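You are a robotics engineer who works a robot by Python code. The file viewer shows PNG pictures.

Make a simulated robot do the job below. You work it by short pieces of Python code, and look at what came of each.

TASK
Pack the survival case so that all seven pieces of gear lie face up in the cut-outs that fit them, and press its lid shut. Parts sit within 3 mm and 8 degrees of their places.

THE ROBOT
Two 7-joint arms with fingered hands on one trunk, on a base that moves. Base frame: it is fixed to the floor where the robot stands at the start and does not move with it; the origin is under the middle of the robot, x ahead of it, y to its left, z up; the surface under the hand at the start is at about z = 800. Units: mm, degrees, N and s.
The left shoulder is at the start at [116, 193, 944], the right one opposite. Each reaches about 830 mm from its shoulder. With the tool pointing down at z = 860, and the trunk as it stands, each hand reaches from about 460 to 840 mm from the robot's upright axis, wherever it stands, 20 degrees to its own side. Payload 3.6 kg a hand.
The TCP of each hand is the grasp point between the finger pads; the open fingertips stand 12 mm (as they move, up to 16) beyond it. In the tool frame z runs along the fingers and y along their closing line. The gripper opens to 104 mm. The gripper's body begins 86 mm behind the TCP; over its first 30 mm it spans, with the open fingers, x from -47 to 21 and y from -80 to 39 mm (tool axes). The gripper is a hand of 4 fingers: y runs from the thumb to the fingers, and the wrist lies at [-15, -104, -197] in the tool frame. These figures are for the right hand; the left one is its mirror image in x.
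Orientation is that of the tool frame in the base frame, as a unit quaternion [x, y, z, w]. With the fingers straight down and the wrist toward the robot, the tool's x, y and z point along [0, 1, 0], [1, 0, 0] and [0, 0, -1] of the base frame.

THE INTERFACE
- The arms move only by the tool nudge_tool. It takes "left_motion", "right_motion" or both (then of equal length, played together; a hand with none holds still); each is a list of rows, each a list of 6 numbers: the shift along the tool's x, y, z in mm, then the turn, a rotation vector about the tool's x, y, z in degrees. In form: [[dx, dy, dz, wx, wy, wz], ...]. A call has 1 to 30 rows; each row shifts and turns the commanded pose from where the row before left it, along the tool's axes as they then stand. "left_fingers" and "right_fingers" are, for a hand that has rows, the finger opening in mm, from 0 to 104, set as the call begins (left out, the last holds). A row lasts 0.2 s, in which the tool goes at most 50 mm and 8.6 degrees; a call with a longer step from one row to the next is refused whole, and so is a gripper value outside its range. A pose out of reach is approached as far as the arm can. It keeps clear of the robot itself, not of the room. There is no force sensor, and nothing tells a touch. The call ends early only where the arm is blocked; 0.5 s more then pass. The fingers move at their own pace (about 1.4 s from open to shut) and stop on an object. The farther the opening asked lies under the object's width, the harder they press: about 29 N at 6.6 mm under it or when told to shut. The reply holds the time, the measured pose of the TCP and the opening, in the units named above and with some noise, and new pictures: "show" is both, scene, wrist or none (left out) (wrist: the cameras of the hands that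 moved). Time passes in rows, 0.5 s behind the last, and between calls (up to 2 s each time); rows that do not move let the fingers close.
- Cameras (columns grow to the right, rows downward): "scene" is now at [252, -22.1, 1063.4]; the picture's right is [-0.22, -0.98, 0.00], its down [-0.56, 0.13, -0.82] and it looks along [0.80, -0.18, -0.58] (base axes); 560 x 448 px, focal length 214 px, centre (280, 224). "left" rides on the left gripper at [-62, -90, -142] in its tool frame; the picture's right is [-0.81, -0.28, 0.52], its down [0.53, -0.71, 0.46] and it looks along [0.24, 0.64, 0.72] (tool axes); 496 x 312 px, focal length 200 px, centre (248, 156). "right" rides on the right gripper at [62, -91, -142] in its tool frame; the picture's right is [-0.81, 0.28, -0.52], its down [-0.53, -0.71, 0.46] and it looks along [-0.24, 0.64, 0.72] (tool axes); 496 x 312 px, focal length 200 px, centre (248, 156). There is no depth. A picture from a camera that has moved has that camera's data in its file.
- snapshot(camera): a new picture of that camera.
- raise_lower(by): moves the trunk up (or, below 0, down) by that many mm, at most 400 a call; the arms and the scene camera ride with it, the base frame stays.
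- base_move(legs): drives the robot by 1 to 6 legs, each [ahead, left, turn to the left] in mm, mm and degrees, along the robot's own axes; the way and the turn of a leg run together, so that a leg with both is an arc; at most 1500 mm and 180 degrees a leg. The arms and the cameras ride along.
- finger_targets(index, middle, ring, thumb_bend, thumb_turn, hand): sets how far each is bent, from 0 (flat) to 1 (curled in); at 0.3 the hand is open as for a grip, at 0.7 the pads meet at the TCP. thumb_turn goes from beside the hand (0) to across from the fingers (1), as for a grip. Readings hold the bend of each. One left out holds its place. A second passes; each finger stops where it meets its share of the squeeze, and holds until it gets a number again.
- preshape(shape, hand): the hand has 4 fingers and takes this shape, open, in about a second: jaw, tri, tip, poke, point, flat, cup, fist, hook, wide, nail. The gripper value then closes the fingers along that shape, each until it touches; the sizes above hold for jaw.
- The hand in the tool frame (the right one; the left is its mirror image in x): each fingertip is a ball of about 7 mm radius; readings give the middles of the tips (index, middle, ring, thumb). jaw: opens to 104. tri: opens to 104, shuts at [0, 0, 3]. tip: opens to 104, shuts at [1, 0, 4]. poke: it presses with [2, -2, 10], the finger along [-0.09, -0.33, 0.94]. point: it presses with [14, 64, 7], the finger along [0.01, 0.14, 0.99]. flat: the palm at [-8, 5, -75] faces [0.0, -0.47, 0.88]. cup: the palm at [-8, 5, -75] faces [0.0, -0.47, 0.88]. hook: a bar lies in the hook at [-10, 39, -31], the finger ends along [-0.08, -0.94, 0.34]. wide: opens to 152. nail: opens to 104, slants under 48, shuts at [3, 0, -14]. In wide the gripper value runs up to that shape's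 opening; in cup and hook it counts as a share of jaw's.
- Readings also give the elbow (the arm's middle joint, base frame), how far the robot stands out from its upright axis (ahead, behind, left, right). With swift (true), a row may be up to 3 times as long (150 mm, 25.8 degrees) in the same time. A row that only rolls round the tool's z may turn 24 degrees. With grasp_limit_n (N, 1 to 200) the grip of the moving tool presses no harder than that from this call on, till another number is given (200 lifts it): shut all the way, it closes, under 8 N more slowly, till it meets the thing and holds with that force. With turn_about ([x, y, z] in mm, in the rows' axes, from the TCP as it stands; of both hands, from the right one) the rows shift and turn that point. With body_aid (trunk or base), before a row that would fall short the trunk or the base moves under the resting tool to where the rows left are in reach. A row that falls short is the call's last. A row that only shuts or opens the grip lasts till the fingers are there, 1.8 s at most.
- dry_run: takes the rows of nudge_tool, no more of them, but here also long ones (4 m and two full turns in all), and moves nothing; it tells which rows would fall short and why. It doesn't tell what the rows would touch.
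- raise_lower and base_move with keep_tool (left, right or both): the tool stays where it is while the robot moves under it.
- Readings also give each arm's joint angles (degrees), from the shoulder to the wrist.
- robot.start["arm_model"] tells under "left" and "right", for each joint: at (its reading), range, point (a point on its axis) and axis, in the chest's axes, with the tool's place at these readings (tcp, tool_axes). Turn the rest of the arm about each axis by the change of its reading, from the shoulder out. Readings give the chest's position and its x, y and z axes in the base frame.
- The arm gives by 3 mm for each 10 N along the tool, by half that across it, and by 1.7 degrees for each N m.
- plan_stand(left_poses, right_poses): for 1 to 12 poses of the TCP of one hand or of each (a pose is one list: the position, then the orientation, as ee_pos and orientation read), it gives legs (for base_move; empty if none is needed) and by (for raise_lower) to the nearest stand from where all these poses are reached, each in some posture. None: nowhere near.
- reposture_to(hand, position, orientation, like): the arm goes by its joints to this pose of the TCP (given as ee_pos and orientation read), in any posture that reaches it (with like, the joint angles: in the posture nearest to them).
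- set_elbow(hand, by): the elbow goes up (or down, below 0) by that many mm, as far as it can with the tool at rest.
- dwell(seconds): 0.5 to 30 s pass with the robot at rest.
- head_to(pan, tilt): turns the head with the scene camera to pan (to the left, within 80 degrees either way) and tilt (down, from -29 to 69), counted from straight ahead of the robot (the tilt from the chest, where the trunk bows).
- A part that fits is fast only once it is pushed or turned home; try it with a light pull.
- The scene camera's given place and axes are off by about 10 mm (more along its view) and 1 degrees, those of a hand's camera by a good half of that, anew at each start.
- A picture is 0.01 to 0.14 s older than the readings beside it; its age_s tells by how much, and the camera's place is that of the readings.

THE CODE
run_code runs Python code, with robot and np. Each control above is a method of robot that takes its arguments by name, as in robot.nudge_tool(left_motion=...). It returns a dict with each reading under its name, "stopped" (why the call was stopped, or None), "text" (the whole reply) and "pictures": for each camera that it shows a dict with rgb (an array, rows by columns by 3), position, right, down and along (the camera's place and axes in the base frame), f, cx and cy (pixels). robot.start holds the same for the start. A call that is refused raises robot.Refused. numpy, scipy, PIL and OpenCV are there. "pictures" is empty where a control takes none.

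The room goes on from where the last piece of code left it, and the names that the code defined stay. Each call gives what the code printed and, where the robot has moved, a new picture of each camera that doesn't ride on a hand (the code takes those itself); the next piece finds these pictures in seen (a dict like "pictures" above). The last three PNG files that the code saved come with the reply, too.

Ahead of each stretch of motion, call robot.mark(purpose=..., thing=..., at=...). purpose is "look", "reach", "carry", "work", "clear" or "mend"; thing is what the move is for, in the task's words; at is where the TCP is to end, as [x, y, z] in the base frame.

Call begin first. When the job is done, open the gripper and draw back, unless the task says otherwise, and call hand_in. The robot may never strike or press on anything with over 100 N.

Request:
begin()

```text
The code runs in /workdir/runs/start0.
time_s: 0.0
left_ee_pos: [501.7, 287.3, 1079.8]
left_orientation: [0.707, 0.707, 0.0, -0.001]
left_opening: 103.6
left_shape: jaw
left_bend: [0.3, 0.3, 0.3, 0.3, 0.97]
left_fingertips: [[-6.1, 57.5, 3.4], [11.3, 59.0, 3.7], [28.0, 59.9, -0.3], [0.1, -59.7, 2.9]]
left_joint angles: [156.5, 55.0, -55.8, 94.8, 85.1, -115.2, 36.8]
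left_elbow: [286.5, 432.9, 1046.4]
right_ee_pos: [588.7, -71.2, 1130.5]
right_orientation: [0.708, 0.706, 0.0, 0.0]
right_opening: 103.7
right_shape: jaw
right_bend: [0.3, 0.3, 0.3, 0.3, 0.97]
right_fingertips: [[5.4, 57.7, 2.6], [-11.9, 58.8, 4.2], [-28.2, 58.3, -0.4], [0.2, -59.1, 1.2]]
right_joint angles: [159.6, 13.3, -54.4, 62.9, 65.6, -115.2, 41.5]
right_elbow: [383.0, -238.8, 1106.1]
trunk travel left (down, up): [-175.0, 361.0]
robot x, y, heading: [-2.6, -0.1, -0.1]
stands out: [665.0, 298.0, 510.0, 321.0]
chest position: [99.8, -1.0, 957.6]
chest axes: [[0.756, 0.0, -0.6546], [0.0, 1.0, 0.0], [0.6546, 0.0, 0.756]]
head pan, tilt: [-12.7, 35.4]
at 0 s; pictures: scene
```

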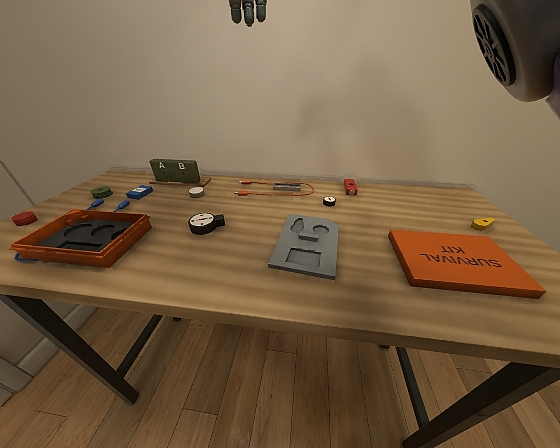

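```python
from PIL import Image
import json
print({k:(v if k not in('pictures','text') else None) for k,v in robot.start.items()})
def save(p,name,scale=2,box=None):
    im=Image.fromarray(p['rgb'])
    if box: im=im.crop(box)
    im=im.resize((int(im.width*scale),int(im.height*scale)),Image.LANCZOS); im.save(name)
S={}
for c in ['scene','left','right']:
    r=robot.snapshot(camera=c)
    p=r['pictures'][c]; S[c]=p
    print(c,{k:v for k,v in p.items() if k!='rgb'})
save(S['scene'],'s.png',3,(0,130,560,330))
save(S['left'],'l.png',3)
save(S['right'],'r.png',3)
```

```text
{'stopped': None, 'text': None, 'time_s': 0.0, 'left_ee_pos': [501.7, 287.3, 1079.8], 'left_orientation': [0.707, 0.707, 0.0, -0.001], 'left_opening': 103.6, 'left_shape': 'jaw', 'left_bend': [0.3, 0.3, 0.3, 0.3, 0.97], 'left_fingertips': [[-6.1, 57.5, 3.4], [11.3, 59.0, 3.7], [28.0, 59.9, -0.3], [0.1, -59.7, 2.9]], 'left_joint angles': [156.5, 55.0, -55.8, 94.8, 85.1, -115.2, 36.8], 'left_elbow': [286.5, 432.9, 1046.4], 'right_ee_pos': [588.7, -71.2, 1130.5], 'right_orientation': [0.708, 0.706, 0.0, 0.0], 'right_opening': 103.7, 'right_shape': 'jaw', 'right_bend': [0.3, 0.3, 0.3, 0.3, 0.97], 'right_fingertips': [[5.4, 57.7, 2.6], [-11.9, 58.8, 4.2], [-28.2, 58.3, -0.4], [0.2, -59.1, 1.2]], 'right_joint angles': [159.6, 13.3, -54.4, 62.9, 65.6, -115.2, 41.5], 'right_elbow': [383.0, -238.8, 1106.1], 'trunk travel left (down, up)': [-175.0, 361.0], 'robot x, y, heading': [-2.6, -0.1, -0.1], 'stands out': [665.0, 298.0, 510.0, 321.0], 'chest position': [99.8, -1.0, 957.6], 'chest axes': [[0.756, 0.0, -0.6546], [0.0, 1.0, 0.0], [0.6546, 0.0, 0.756]], 'head pan, tilt': [-12.7, 35.4], 'pictures': None, 'arm_model': {'left': {'at': [156.49, 54.99, -55.82, 94.84, 85.09, -115.17, 36.82], 'range': [[-66.0, 170.0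], [-23.0, 147.0], [-147.0, 147.0], [2.0, 144.0], [-164.0, 164.0], [-115.0, 115.0], [-172.0, 172.0]], 'point': [[20.0, 124.6, 0.0], [20.0, 192.6, 0.0], [41.4, 269.3, 49.2], [84.3, 434.3, 188.8], [66.1, 407.0, 279.7], [14.5, 300.9, 436.0], [68.3, 300.9, 424.4]], 'axis': [[0.0, -1.0, 0.0], [-0.917, 0.0, 0.399], [-0.2289, -0.8191, -0.526], [0.9422, -0.3223, 0.0919], [0.2632, 0.542, -0.7981], [-0.126, -0.8009, -0.5855], [-0.9776, 0.0, 0.2104]], 'slides': [False, False, False, False, False, False, False], 'tcp': [222.5, 285.8, 355.1], 'tool_axes': [[-0.0001, 1.0, -0.0006], [0.7564, 0.0005, 0.6541], [0.6541, -0.0003, -0.7564]]}, 'right': {'at': [159.64, 13.33, -54.42, 62.94, 65.6, -115.17, 41.52], 'range': [[-66.0, 170.0], [-23.0, 147.0], [-147.0, 147.0], [2.0, 144.0], [-164.0, 164.0], [-115.0, 115.0], [-172.0, 172.0]], 'point': [[20.0, -124.6, 0.0], [20.0, -192.6, 0.0], [51.7, -214.2, 85.4], [111.7, -241.5, 295.6], [101.6, -202.7, 383.6], [48.0, -85.2, 530.9], [101.8, -85.2, 519.3]], 'axis': [[0.0, -1.0, 0.0], [0.9375, 0.0, -0.348], [0.3386, -0.2306, 0.9122], [-0.8092, -0.5661, 0.1573], [-0.2735, 0.5999, 0.7519], [0.1392, -0.7488, 0.648], [0.9777, 0.0001, -0.2099]], 'slides': [False, False, False, False, False, False, False], 'tcp': [256.1, -70.2, 450.1], 'tool_axes': [[0.0, 1.0, 0.0], [0.7561, 0.0, 0.6545], [0.6545, 0.0001, -0.7561]]}}}
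scene {'position': array([ 252. ,  -22.1, 1063.4]), 'right': array([-0.2206, -0.9754,  0.    ]), 'down': array([-0.5645,  0.1277, -0.8155]), 'along': array([ 0.7954, -0.1799, -0.5788]), 'f': 214.5, 'cx': 280.0, 'cy': 224.0, 'age_s': 0.092}
left {'position': array([ 411.1,  223.1, 1222.6]), 'right': array([-0.2741, -0.8101, -0.5182]), 'down': array([-0.7137,  0.5325, -0.4551]), 'along': array([ 0.6446,  0.2451, -0.7241]), 'f': 199.6, 'cx': 248.0, 'cy': 156.0, 'age_s': 0.106}
right {'position': array([ 499.1,   -9.1, 1272.6]), 'right': array([ 0.2746, -0.8113,  0.5161]), 'down': array([-0.7132, -0.5319, -0.4566]), 'along': array([ 0.6449, -0.2428, -0.7246]), 'f': 199.6, 'cx': 248.0, 'cy': 156.0, 'age_s': 0.106}
at 0 s; pictures: s.png, l.png, r.png
```

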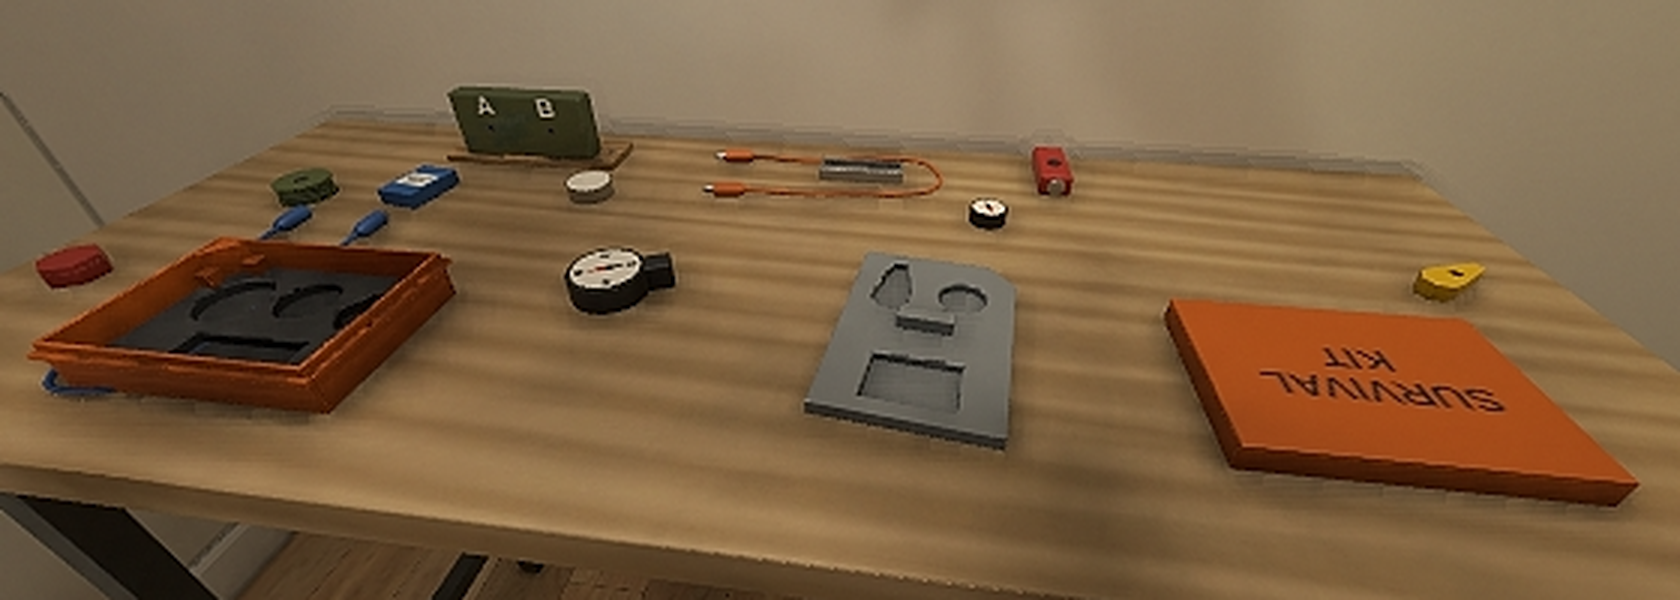

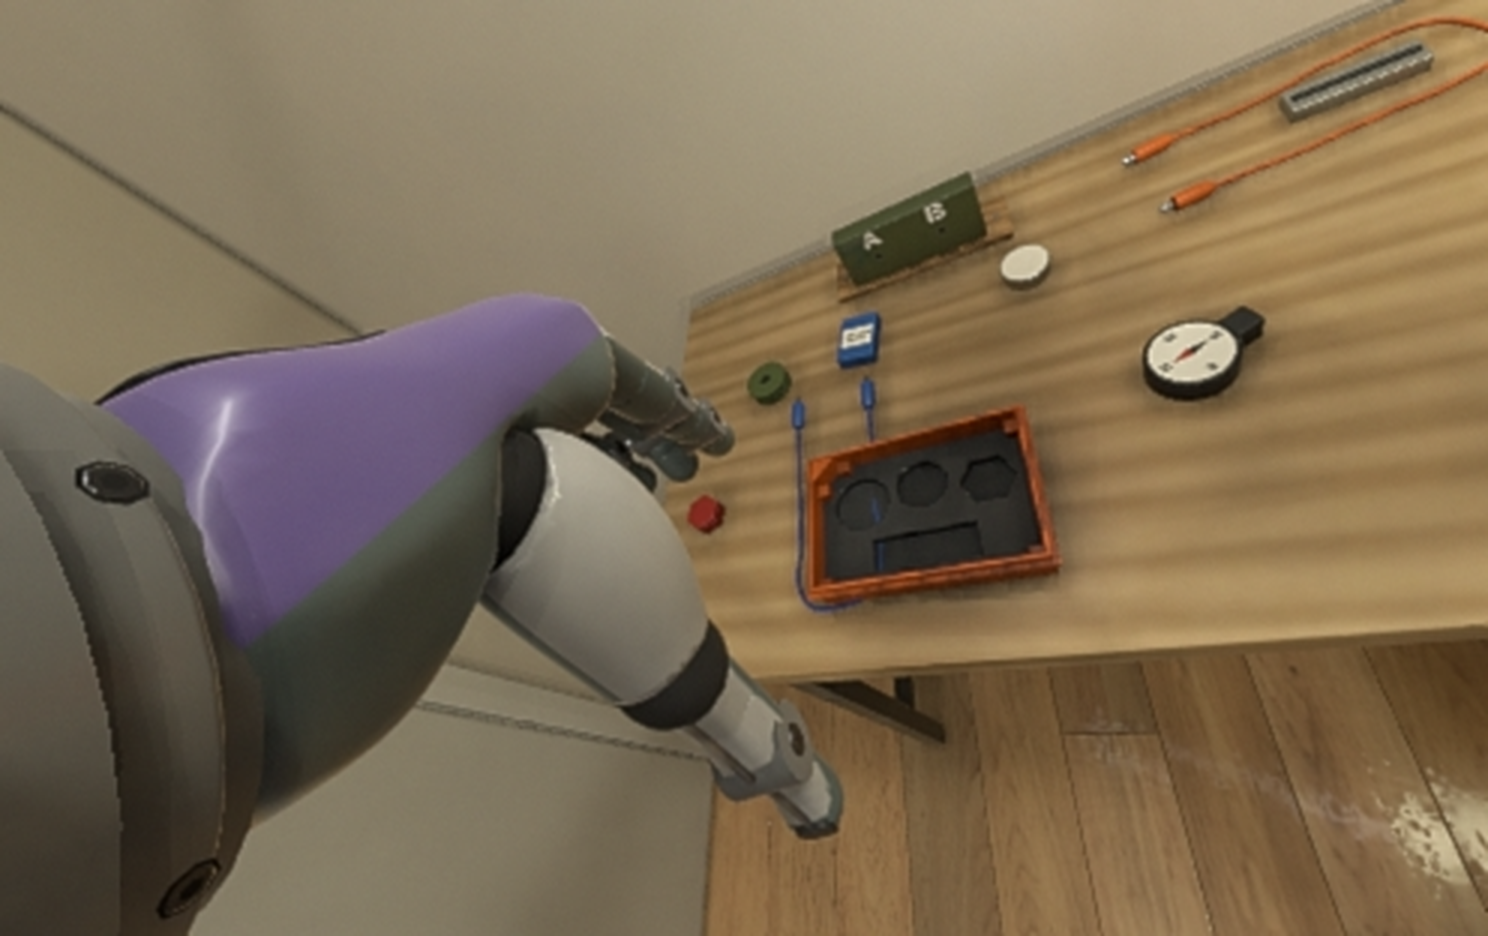

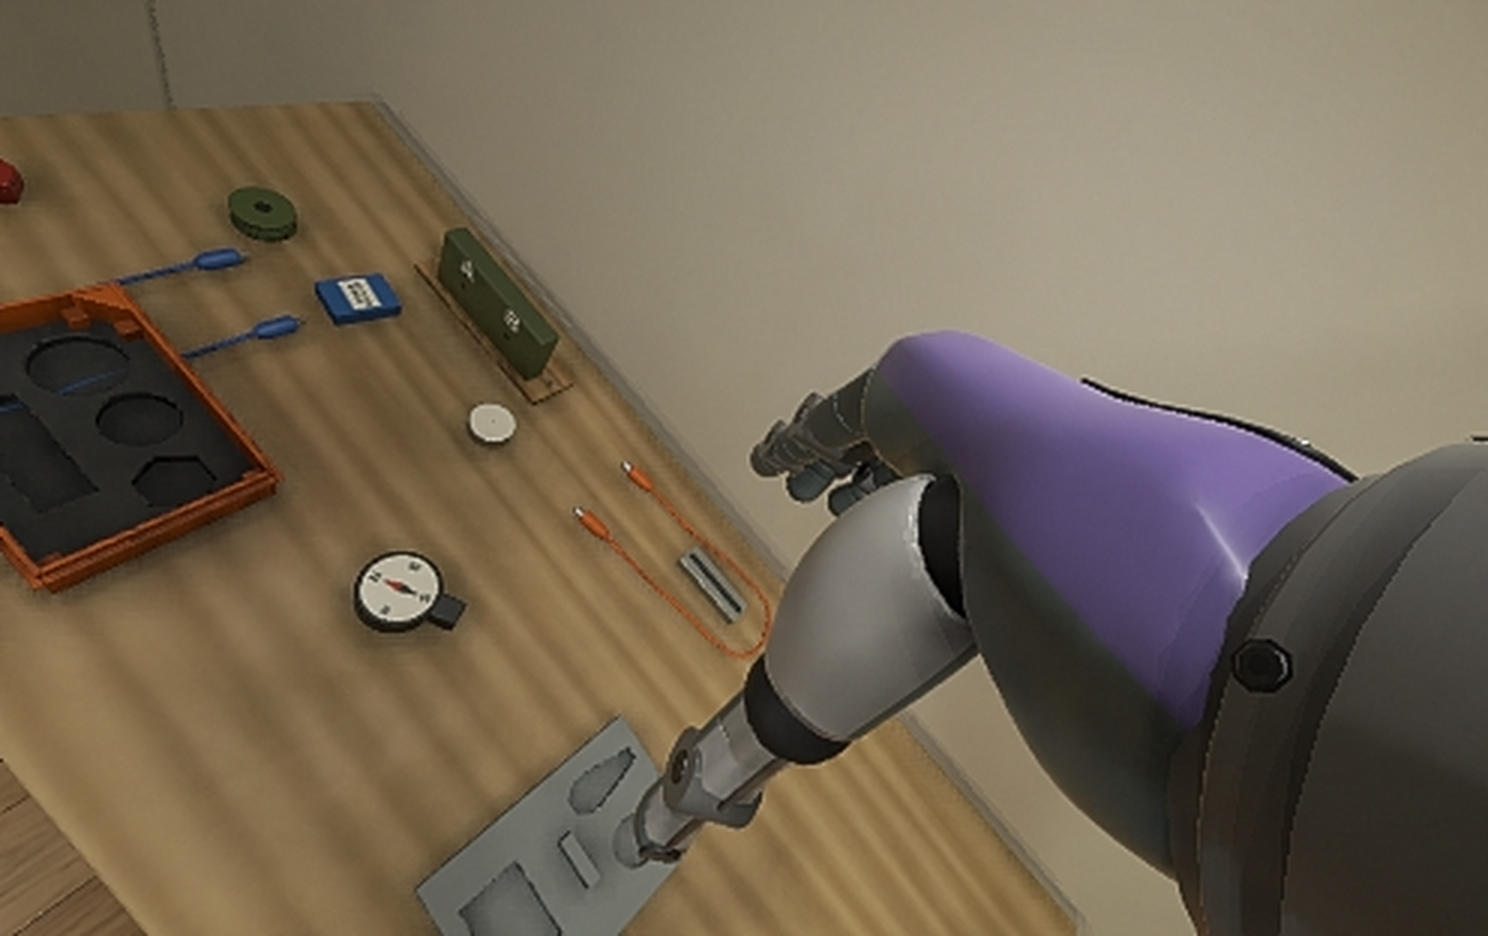

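```python
import cv2, time
from scipy.spatial.transform import Rotation as Rot
def proj(p,X):
    X=np.asarray(X,float); d=X-p['position']
    z=d@p['along']
    return np.stack([p['cx']+p['f']*(d@p['right'])/z, p['cy']+p['f']*(d@p['down'])/z],-1)
def ray(p,u,v):
    d=p['along']+p['right']*(u-p['cx'])/p['f']+p['down']*(v-p['cy'])/p['f']
    return d/np.linalg.norm(d)
def hit(p,u,v,z):
    d=ray(p,u,v); t=(z-p['position'][2])/d[2]; return p['position']+t*d
def ortho(p,z,x0,x1,y0,y1,s=2,grid=50,name=None):
    # image: up = +x, left = +y
    H=int((x1-x0)*s);W=int((y1-y0)*s)
    xs=x1-(np.arange(H)+.5)/s; ys=y1-(np.arange(W)+.5)/s
    Y,X=np.meshgrid(ys,xs)
    P=np.stack([X,Y,np.full_like(X,z)],-1)
    uv=proj(p,P).astype(np.float32)-0.5
    im=cv2.remap(p['rgb'],uv[...,0],uv[...,1],cv2.INTER_CUBIC)
    im=np.ascontiguousarray(im)
    if grid:
        for x in np.arange(np.ceil(x0/grid)*grid,x1,grid):
            r=int((x1-x)*s); cv2.line(im,(0,r),(12,r),(255,255,0),1); cv2.putText(im,str(int(x)),(14,r+4),0,0.4,(255,255,0),1)
            for y in np.arange(np.ceil(y0/grid)*grid,y1,grid):
                c=int((y1-y)*s); cv2.drawMarker(im,(c,r),(0,255,255),cv2.MARKER_CROSS,5,1)
        for y in np.arange(np.ceil(y0/grid)*grid,y1,grid):
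            c=int((y1-y)*s); cv2.putText(im,str(int(y)),(c-12,12),0,0.4,(255,255,0),1)
    if name: Image.fromarray(im).save(name)
    return im
ortho(S['scene'],800,350,1050,-650,650,1.3,name='s.png')
ortho(S['left'],800,350,1050,-650,650,1.3,name='l.png')
ortho(S['right'],800,350,1050,-650,650,1.3,name='r.png')
```

```text
at 0 s; pictures: s.png, l.png, r.png
```

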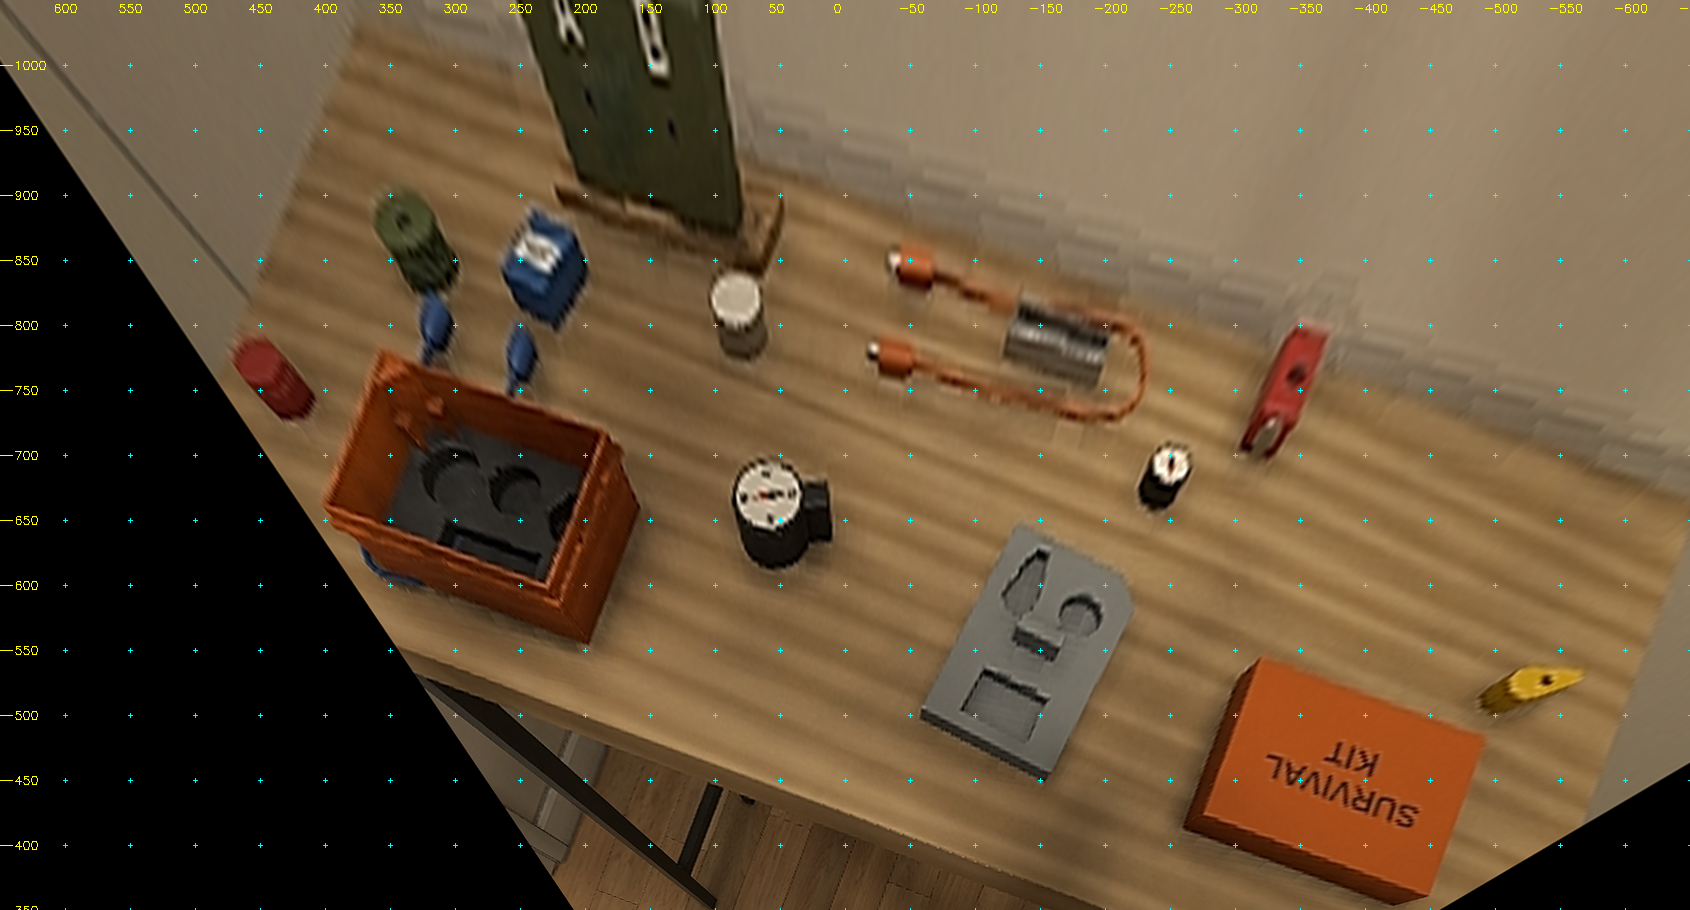

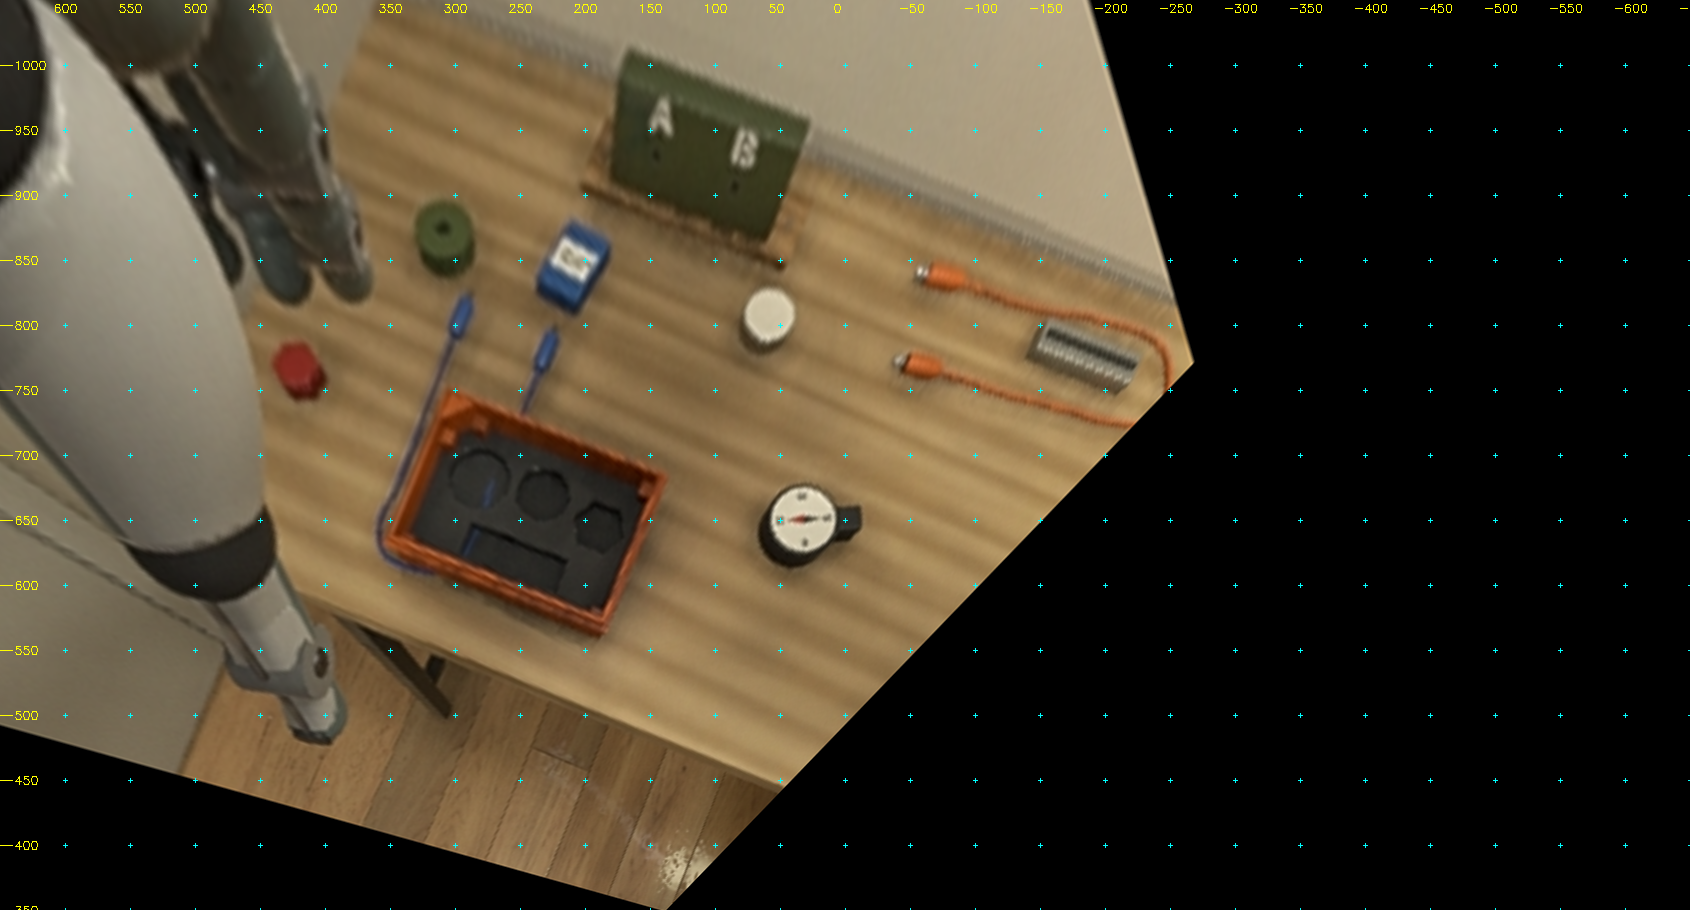

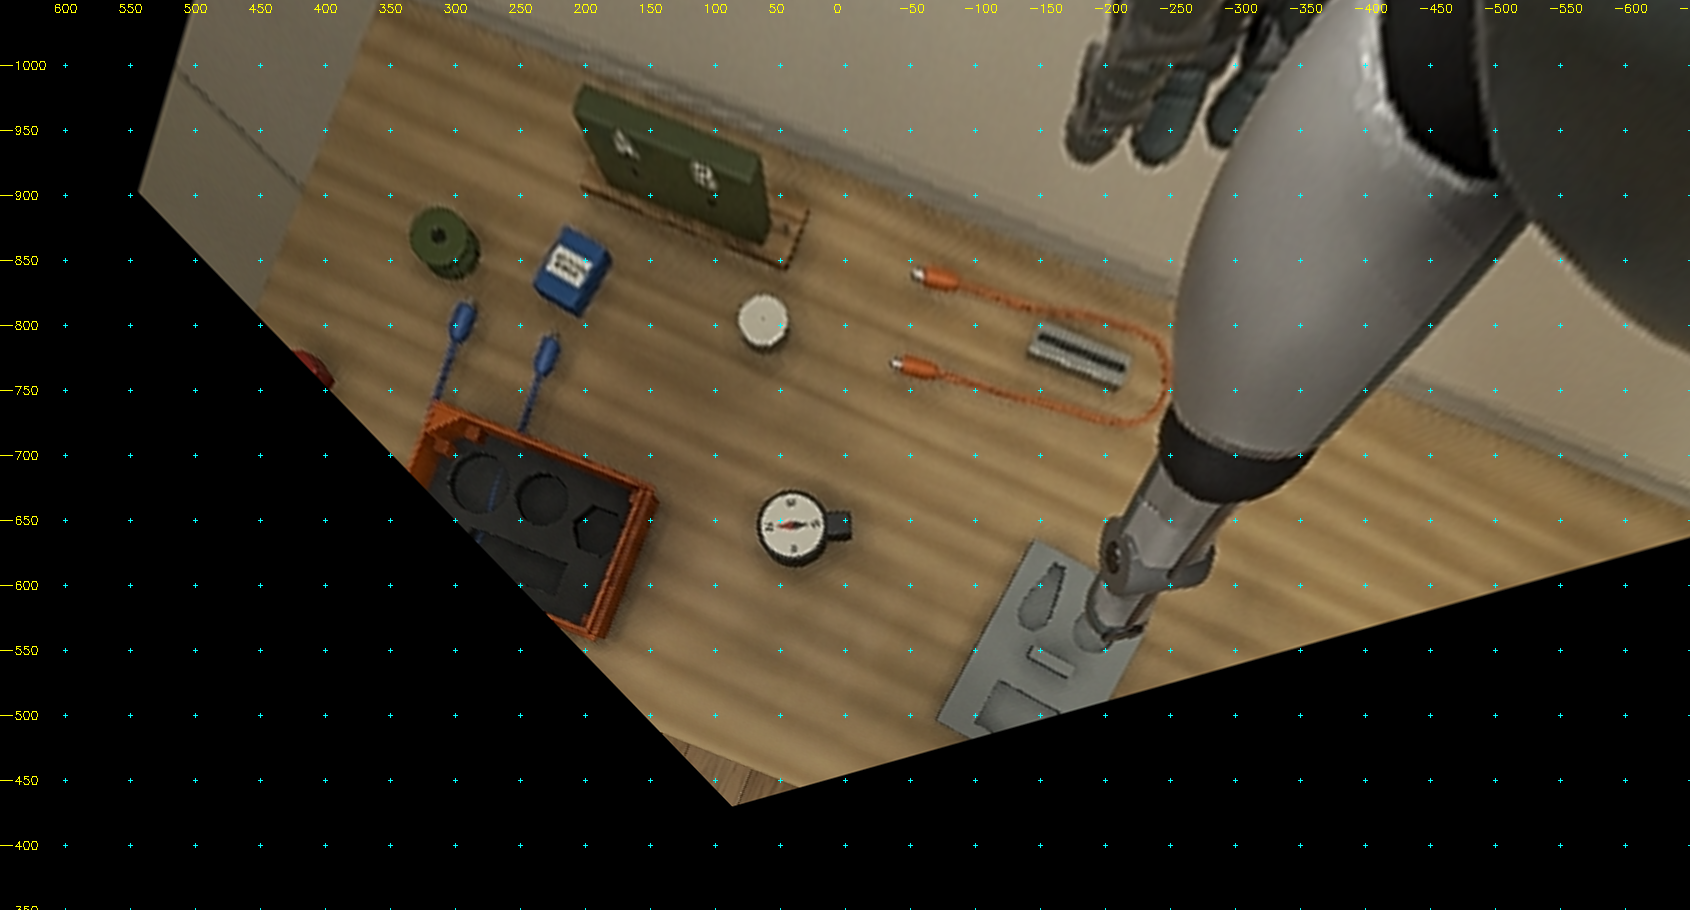

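```python
def avgsnap(c,n=8):
    ps=[];rs=[]
    for i in range(n):
        r=robot.snapshot(camera=c); ps.append(r['pictures'][c]); rs.append(r)
    p=dict(ps[-1]); 
    p['f32']=np.mean([q['rgb'].astype(np.float32) for q in ps],0)
    p['rgb']=np.clip(p['f32']+.5,0,255).astype(np.uint8)
    for k in ['position','right','down','along']:
        p[k]=np.mean([q[k] for q in ps],0)
    p['cam']=c
    p['sd']=np.std([q['position'] for q in ps],0)
    p['nz']=np.std([q['rgb'].astype(np.float32) for q in ps],0).mean()
    p['rs']=[{k:v for k,v in r.items() if k not in('pictures',)} for r in rs]
    return p
V0={c:avgsnap(c,8) for c in ['scene','left','right']}
for c in V0: print(c,V0[c]['sd'],V0[c]['nz'],V0[c]['position'])
print(V0['left']['rs'][0]); print(V0['left']['rs'][-1])
def crop(p,box,s,gamma=1.0):
    im=p['rgb'][box[1]:box[3],box[0]:box[2]]
    im=cv2.resize(im,None,fx=s,fy=s,interpolation=cv2.INTER_CUBIC)
    if gamma!=1: im=(255*(im/255.)**gamma).astype(np.uint8)
    return im
Image.fromarray(crop(V0['scene'],(0,150,240,280),7,.7)).save('s.png')
Image.fromarray(crop(V0['scene'],(260,165,560,310),6,.8)).save('s2.png')
Image.fromarray(crop(V0['left'],(220,70,400,215),8,.7)).save('l.png')
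```

```text
scene [0.00000000e+00 3.55271368e-15 2.27373675e-13] 0.6873702 [ 252.   -22.1 1063.4]
left [5.68434189e-14 2.84217094e-14 2.27373675e-13] 3.596598 [ 411.1  223.1 1222.6]
right [5.68434189e-14 0.00000000e+00 2.27373675e-13] 4.0113025 [ 499.1   -9.1 1272.6]
{'stopped': None, 'text': 'taken', 'taken': ''}
{'stopped': None, 'text': 'taken', 'taken': ''}
at 0 s; pictures: s.png, s2.png, l.png
```

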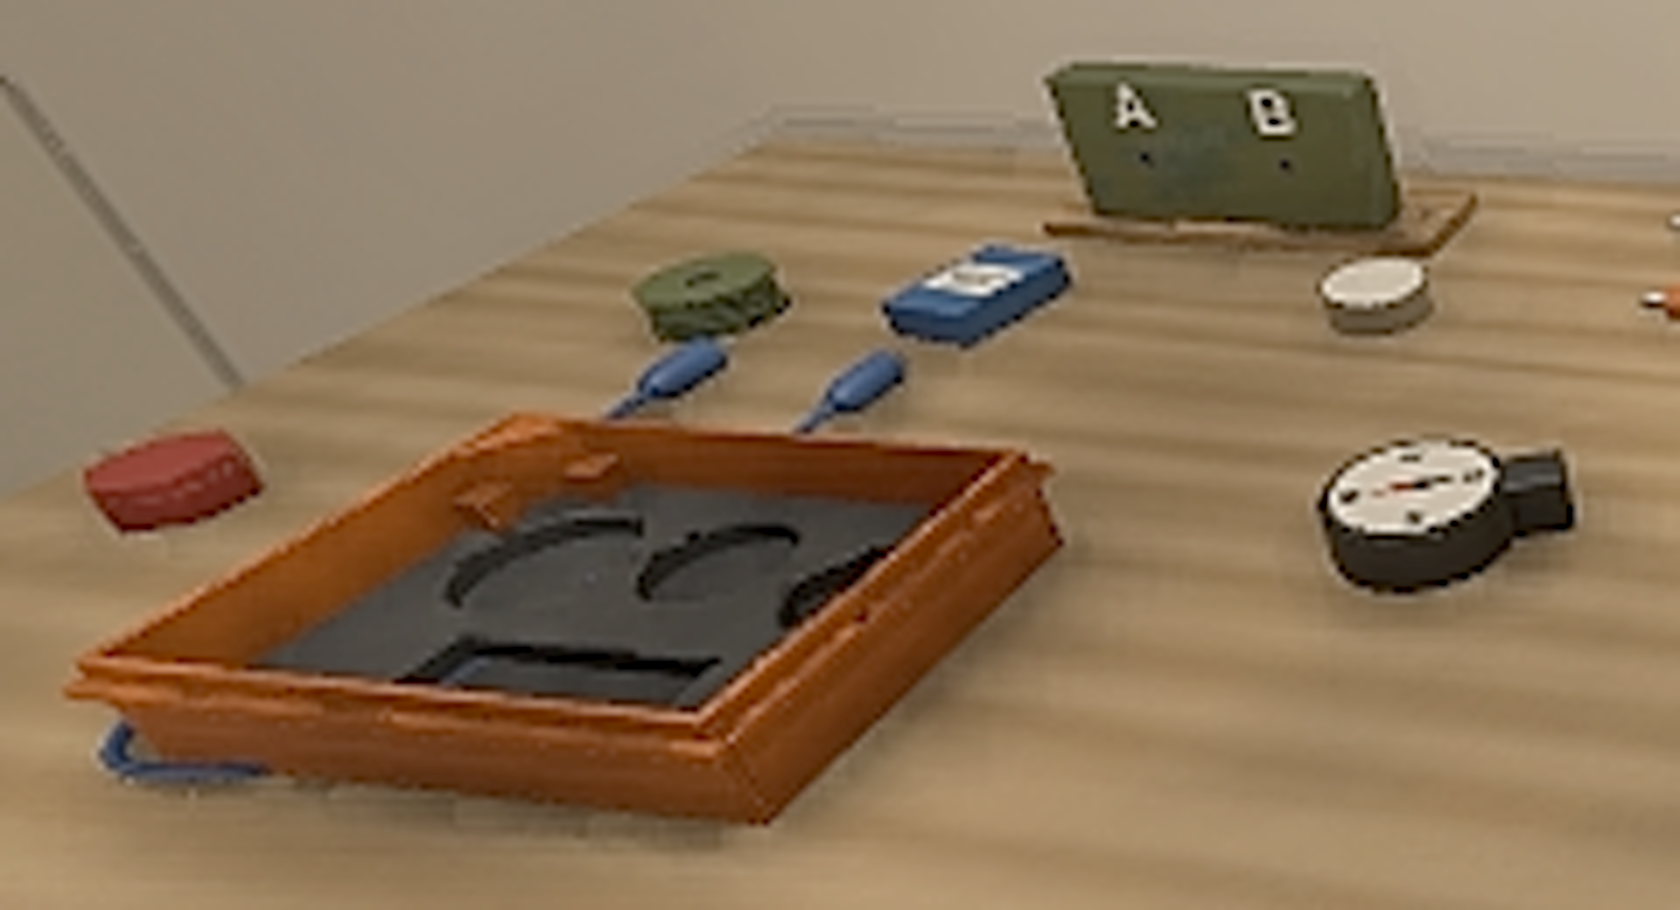

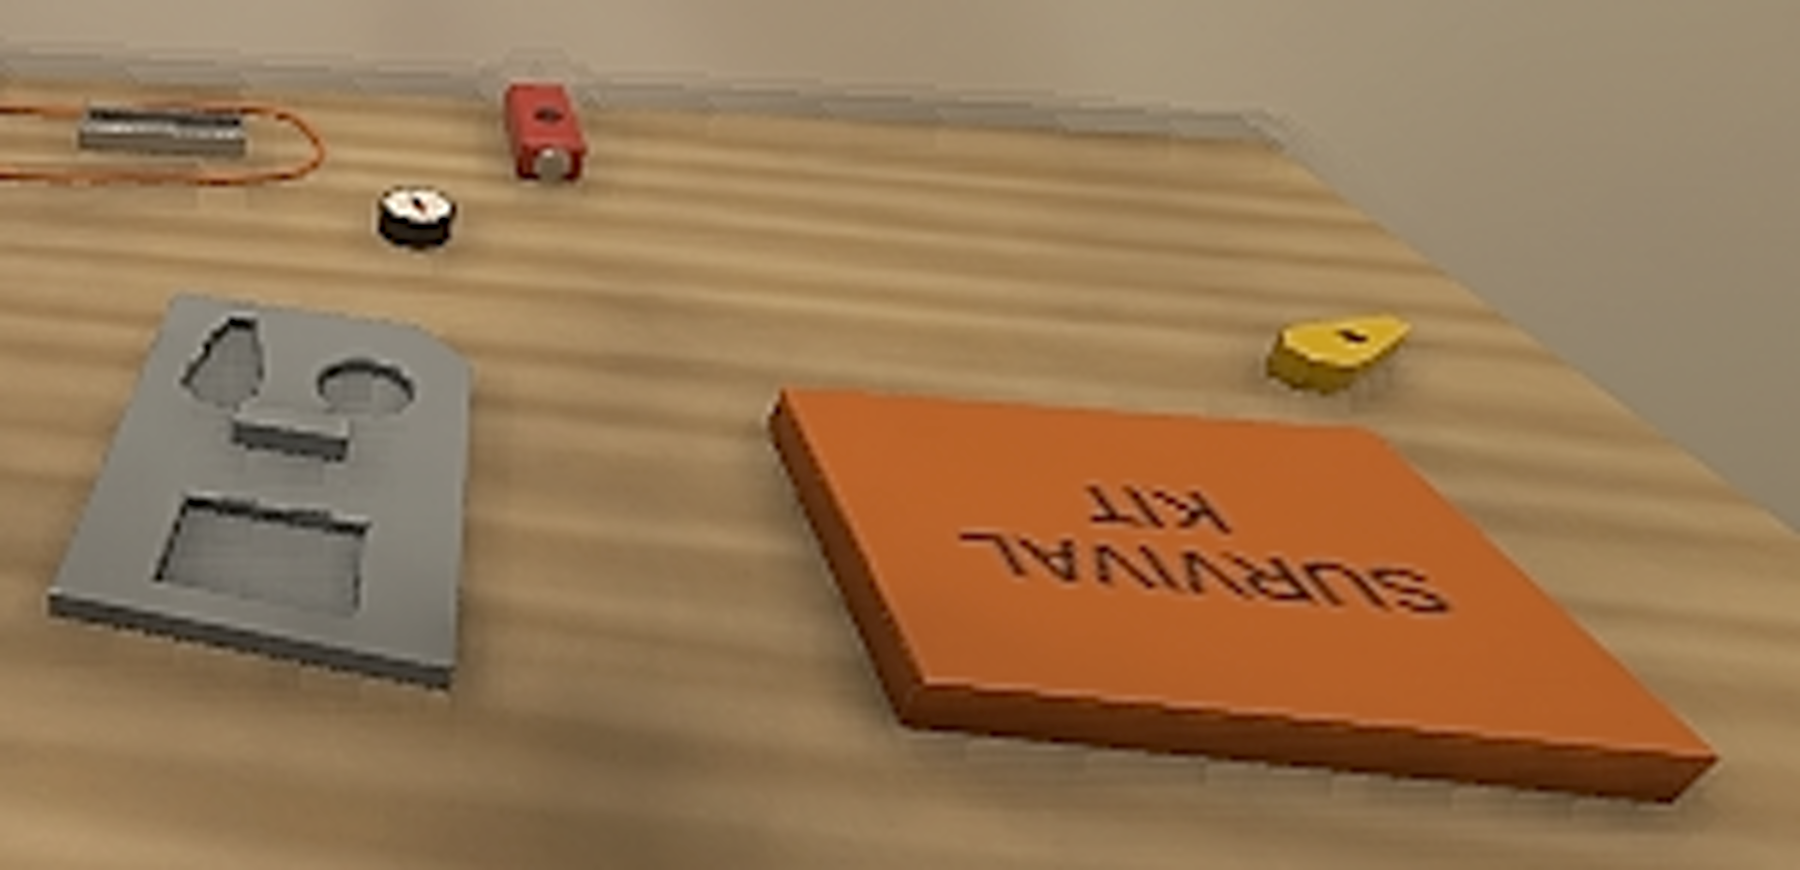

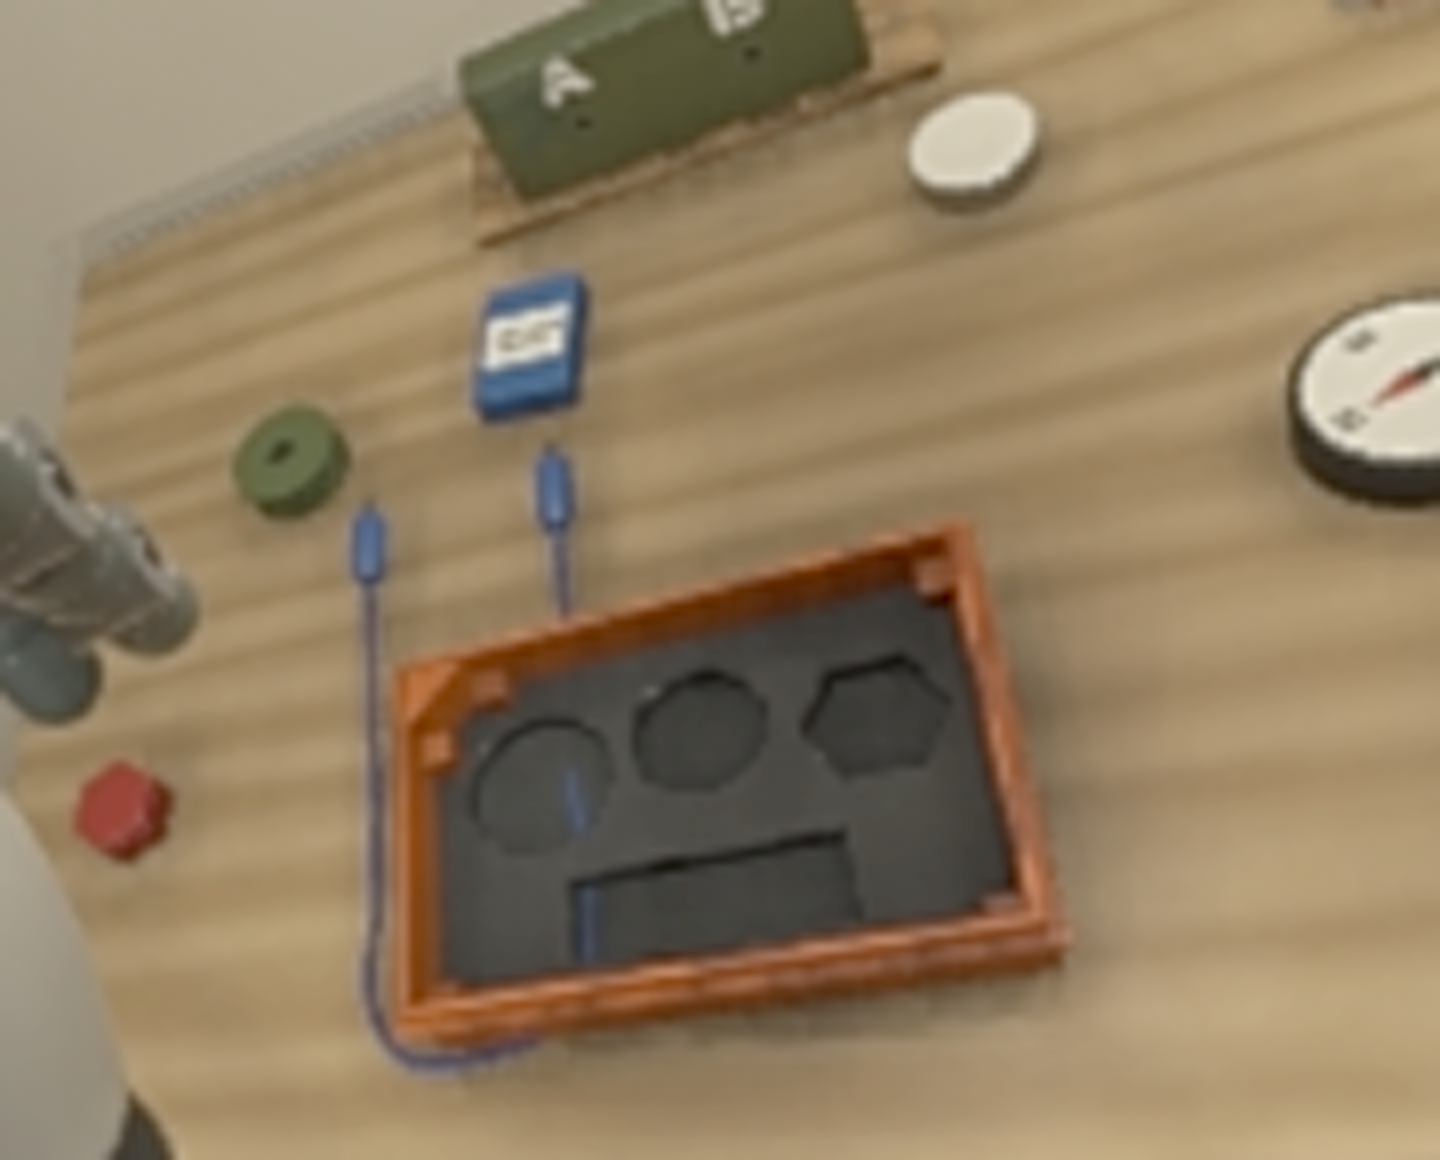

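```python
from scipy.optimize import least_squares
AM=robot.start['arm_model']
def rotax(a,t):
    a=np.asarray(a,float);a=a/np.linalg.norm(a); K=np.array([[0,-a[2],a[1]],[a[2],0,-a[0]],[-a[1],a[0],0]])
    return np.eye(3)+np.sin(t)*K+(1-np.cos(t))*K@K
def fk(h,q,full=False):
    m=AM[h]; R=np.eye(3); t=np.zeros(3); pts=[];axs=[]
    for i in range(7):
        p=np.array(m['point'][i]); Ri=rotax(m['axis'][i],np.radians(q[i]-m['at'][i]))
        pts.append(R@p+t); axs.append(R@np.array(m['axis'][i]))
        t=R@(p-Ri@p)+t; R=R@Ri
    P=R@np.array(m['tcp'])+t; A=R@np.array(m['tool_axes']).T
    return (P,A,np.array(pts),np.array(axs)) if full else (P,A)
def Ryaw(psi):
    c,s=np.cos(np.radians(psi)),np.sin(np.radians(psi))
    return np.array([[-s,c,0],[c,s,0],[0,0,-1]]).T
C0=np.array(robot.start['chest position']); CA0=np.array(robot.start['chest axes']).T
for h in ['left','right']:
    P,A=fk(h,AM[h]['at']); print(C0+CA0@P, np.round(CA0@A,3).T)
def ik(h,P,A,Cp,CA,q0=None,it=60):
    m=AM[h]; lo=np.array(m['range'])[:,0]+3; hi=np.array(m['range'])[:,1]-3
    Pc=CA.T@(np.array(P)-Cp); Ac=CA.T@A
    q=np.clip(np.array(m['at'] if q0 is None else q0,float),lo,hi)
    def res(q):
        p,a=fk(h,q); return np.r_[p-Pc,200*Rot.from_matrix(a@Ac.T).as_rotvec()]
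    def jac(q):
        p,a,pts,ax=fk(h,q,True); return np.vstack([np.cross(ax,p-pts).T,200*ax.T])*np.pi/180
    s=least_squares(res,q,jac,bounds=(lo-1e-6,hi+1e-6),max_nfev=it)
    return s.x,np.linalg.norm(s.fun)
things={'hex':(762,420),'spool':(860,305),'box':(842,208),'tea':(800,60),'comp':(675,-250),'torch':(740,-345),'whistle':(515,-520),'case':(650,245),'tray':(545,-160),'lid':(445,-385)}
def quat(psi): return list(Rot.from_matrix(Ryaw(psi)).as_quat())
def pose(n,psi,z=815): return [*things[n],z]+quat(psi)
print(quat(0))
r=robot.plan_stand(left_poses=[pose('hex',-21),pose('spool',-21),pose('box',-21),pose('tea',-21),pose('case',-21),pose('case',-70)],
  right_poses=[pose('torch',-21),pose('torch',69),pose('comp',0),pose('whistle',0),pose('tray',-26),pose('lid',-21),pose('case',-21),pose('case',69)])
print(r['text'])
```

```text
[ 500.45846  284.8     1080.4071 ] [[-0.     1.    -0.   ]
 [ 1.     0.    -0.001]
 [-0.001 -0.    -1.   ]]
[ 588.04706  -71.2     1130.23254] [[ 0.  1.  0.]
 [ 1.  0. -0.]
 [-0.  0. -1.]]
[np.float64(0.7071067811865475), np.float64(0.7071067811865475), np.float64(0.0), np.float64(0.0)]
legs: [[300.0, 75.0, 0.0]]
by: 300.0
at 0 s; pictures: scene
```

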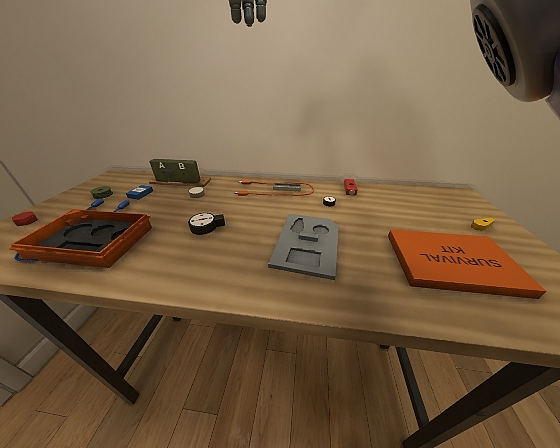

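```python
def Rz(a):
    c,s=np.cos(np.radians(a)),np.sin(np.radians(a)); return np.array([[c,-s,0],[s,c,0],[0,0,1.]])
TH=-21.
def stand(u,v,hd,dz=0,Cl=None,CAl=None):
    b=Rz(TH)@np.array([u,v,0.]); 
    Cl=C0+np.array([2.6,0,dz]) if Cl is None else Cl
    return b+Rz(hd)@Cl, Rz(hd)@(CA0 if CAl is None else CAl)
def yawrange(h,xy,z,Cp,CA,step=15):
    ok=[]
    seeds=[None,[100,40,-50,70,70,-80,30],[60,30,0,60,0,-60,0]]
    q=None
    for psi in range(-180,181,step):
        good=False
        for s in ([q] if q is not None else [])+seeds[:2]:
            qq,e=ik(h,[*xy,z],Ryaw(psi+TH),Cp,CA,s,25)
            if e<1: good=True;q=qq;break
        ok.append(good)
    return ''.join('#' if o else '.' for o in ok)
t=time.time()
for st in [(0,0,0),(150,200,-21)]:
    Cp,CA=stand(*st); print(st,'   yaw rel table -180..180, 0 at index 12')
    for n in things:
        print('%-8s'%n,'L',yawrange('left',things[n],815,Cp,CA),' R',yawrange('right',things[n],815,Cp,CA))
print(time.time()-t)
```

```text
(0, 0, 0)    yaw rel table -180..180, 0 at index 12
hex      L ...............###.......  R .........................
spool    L .........................  R .........................
box      L .........................  R .........................
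tea      L ............##...........  R .........................
comp     L .........................  R ......###......##..#.....
torch    L .........................  R ........#######..........
whistle  L .........................  R ..#.#.#...###.#...##.....
case     L .......#######...#####...  R .........................
tray     L .....##.#.##.####........  R ##...#..#######...##...##
lid      L .........................  R .#.....#.##.#.#####.##.#.
(150, 200, -21)    yaw rel table -180..180, 0 at index 12
hex      L #.....##.#######.#####..#  R .........................
spool    L .....###.#....#######....  R .........................
box      L .#####....#...##..####...  R ...............##........
tea      L .#.##.###.#.#.####.#.#...  R .........#########.#.....
comp     L ........##.#.#...........  R ...##.####.#.#..###.###..
torch    L .........................  R ....####.#..####..#......
whistle  L .........................  R .##..##...##..#.##.......
case     L .........................  R ................###..#...
tray     L .....#########.#.........  R .......##..............##
lid      L .........................  R ..#.#.##.#######.#..#....
136.97116231918335
at 0 s; pictures: none, as the robot has not moved
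```

```python
def fkb(h,Q):
    m=AM[h]; N=len(Q); R=np.tile(np.eye(3),(N,1,1)); t=np.zeros((N,3)); pts=np.zeros((N,7,3)); axs=np.zeros((N,7,3))
    for i in range(7):
        p=np.array(m['point'][i]); a=np.array(m['axis'][i]); a=a/np.linalg.norm(a)
        K=np.array([[0,-a[2],a[1]],[a[2],0,-a[0]],[-a[1],a[0],0]]); th=np.radians(Q[:,i]-m['at'][i])[:,None,None]
        Ri=np.eye(3)+np.sin(th)*K+(1-np.cos(th))*(K@K)
        pts[:,i]=R@p+t; axs[:,i]=R@a
        t=np.einsum('nij,nj->ni',R,p-Ri@p)+t; R=R@Ri
    return R@np.array(m['tcp'])+t, R@np.array(m['tool_axes']).T, pts, axs
def ikb(h,Pc,Ac,Q,it=40,marg=3):
    m=AM[h]; lo=np.array(m['range'])[:,0]+marg; hi=np.array(m['range'])[:,1]-marg
    Q=np.clip(Q.copy(),lo,hi)
    for k in range(it):
        p,a,pts,ax=fkb(h,Q)
        E=Ac@a.transpose(0,2,1)
        w=Rot.from_matrix(E).as_rotvec()
        e=np.concatenate([Pc-p,200*w],1)
        J=np.concatenate([np.cross(ax,p[:,None]-pts),200*ax],2).transpose(0,2,1)
        for rep in range(2):
            dq=np.einsum('nji,nj->ni',J,np.linalg.solve(J@J.transpose(0,2,1)+100*np.eye(6),e[...,None])[...,0])
            blk=((Q<=lo+1e-6)&(dq<0))|((Q>=hi-1e-6)&(dq>0))
            if rep==0: J=J*(~blk)[:,None,:]
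        dq=np.degrees(dq); s=np.maximum(1,np.abs(dq).max(1)/25)
        Q=np.clip(Q+dq/s[:,None],lo,hi)
    return Q,np.linalg.norm(e,axis=1),pts
SEEDS=np.array([[156,55,-56,95,85,-110,37],[110,30,-50,60,60,-90,30],[90,20,0,60,0,-60,0],[100,50,-70,70,100,-70,-30],[100,10,-30,50,40,-80,90]],float)
def yawmap(h,xyz,Cp,CA,psis):
    A=np.array([CA.T@Ryaw(p) for p in psis]); n=len(psis); k=len(SEEDS)
    Ac=np.repeat(A,k,0); Pc=np.tile(CA.T@(np.array(xyz)-Cp),(n*k,1)); Q=np.tile(SEEDS,(n,1))
    Q,e,pts=ikb(h,Pc,Ac,Q,25)
    return (e.reshape(n,k)<1.5).any(1)
def table(st,**kw):
    Cp,CA=stand(*st,**kw); print(st,'  yaw rel table -120..120 step 15')
    ps=np.arange(-120,121,15)
    for n in things:
        o=[yawmap(h,[*things[n],815],Cp,CA,ps+TH) for h in('left','right')]
        f=lambda o:''.join(('0' if p==0 else '#') if x else '.' for x,p in zip(o,ps))
        print('%-8s'%n,'L',f(o[0]),' R',f(o[1]))
t=time.time()
for st in [(0,0,0),(100,200,-21),(150,200,-21),(150,260,-21),(200,260,-21)]: table(st)
print(time.time()-t)
```

```text
(0, 0, 0)   yaw rel table -120..120 step 15
hex      L .........#####...  R .................
spool    L .................  R .................
box      L .................  R .................
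tea      L ........0##......  R .................
comp     L .................  R ..######0#######.
torch    L .................  R ....####0####....
whistle  L .................  R ########0#######.
case     L ...#####0########  R ............#....
tray     L ########0####....  R .#######0########
lid      L .................  R ########0########
(100, 200, -21)   yaw rel table -120..120 step 15
hex      L ########0########  R .................
spool    L .#######0########  R .................
box      L ########0########  R .................
tea      L ########0########  R ......##0#######.
comp     L ..######0#.......  R ########0########
torch    L .................  R ..######0####....
whistle  L .................  R ########0#####...
case     L #######..........  R .........########
tray     L ########0###.....  R ..######0########
lid      L .................  R ########0########
(150, 200, -21)   yaw rel table -120..120 step 15
hex      L .#######0########  R .................
spool    L ########0########  R .................
box      L ########0########  R ...........##....
tea      L ########0########  R .....###0########
comp     L ########0#.......  R ########0########
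torch    L .................  R ########0######..
whistle  L .................  R ########0######..
case     L #####............  R ..........#######
tray     L ########0###.....  R ...##.......#####
lid      L .................  R ########0########
(150, 260, -21)   yaw rel table -120..120 step 15
hex      L ########0########  R .................
spool    L ########0########  R .................
box      L ########0########  R ........0#######.
tea      L ########0########  R ...#####0########
comp     L ..######.........  R ########0########
torch    L .................  R ########0#####...
whistle  L .................  R ########0####....
case     L ####.............  R ........0########
tray     L ########0........  R ...#.......######
lid      L .................  R ########0#######.
(200, 260, -21)   yaw rel table -120..120 step 15
hex      L ########0.....###  R .................
spool    L ########0######..  R .................
box      L ########0#######.  R ........0########
tea      L ########0#######.  R ..######0########
comp     L .#######.........  R ########0########
torch    L .................  R ########0#######.
whistle  L .................  R ########0#####...
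case     L ##...............  R .........########
tray     L ########0........  R .............####
lid      L .................  R ########0########
3.6479084491729736
at 0 s; pictures: none, as the robot has not moved
```

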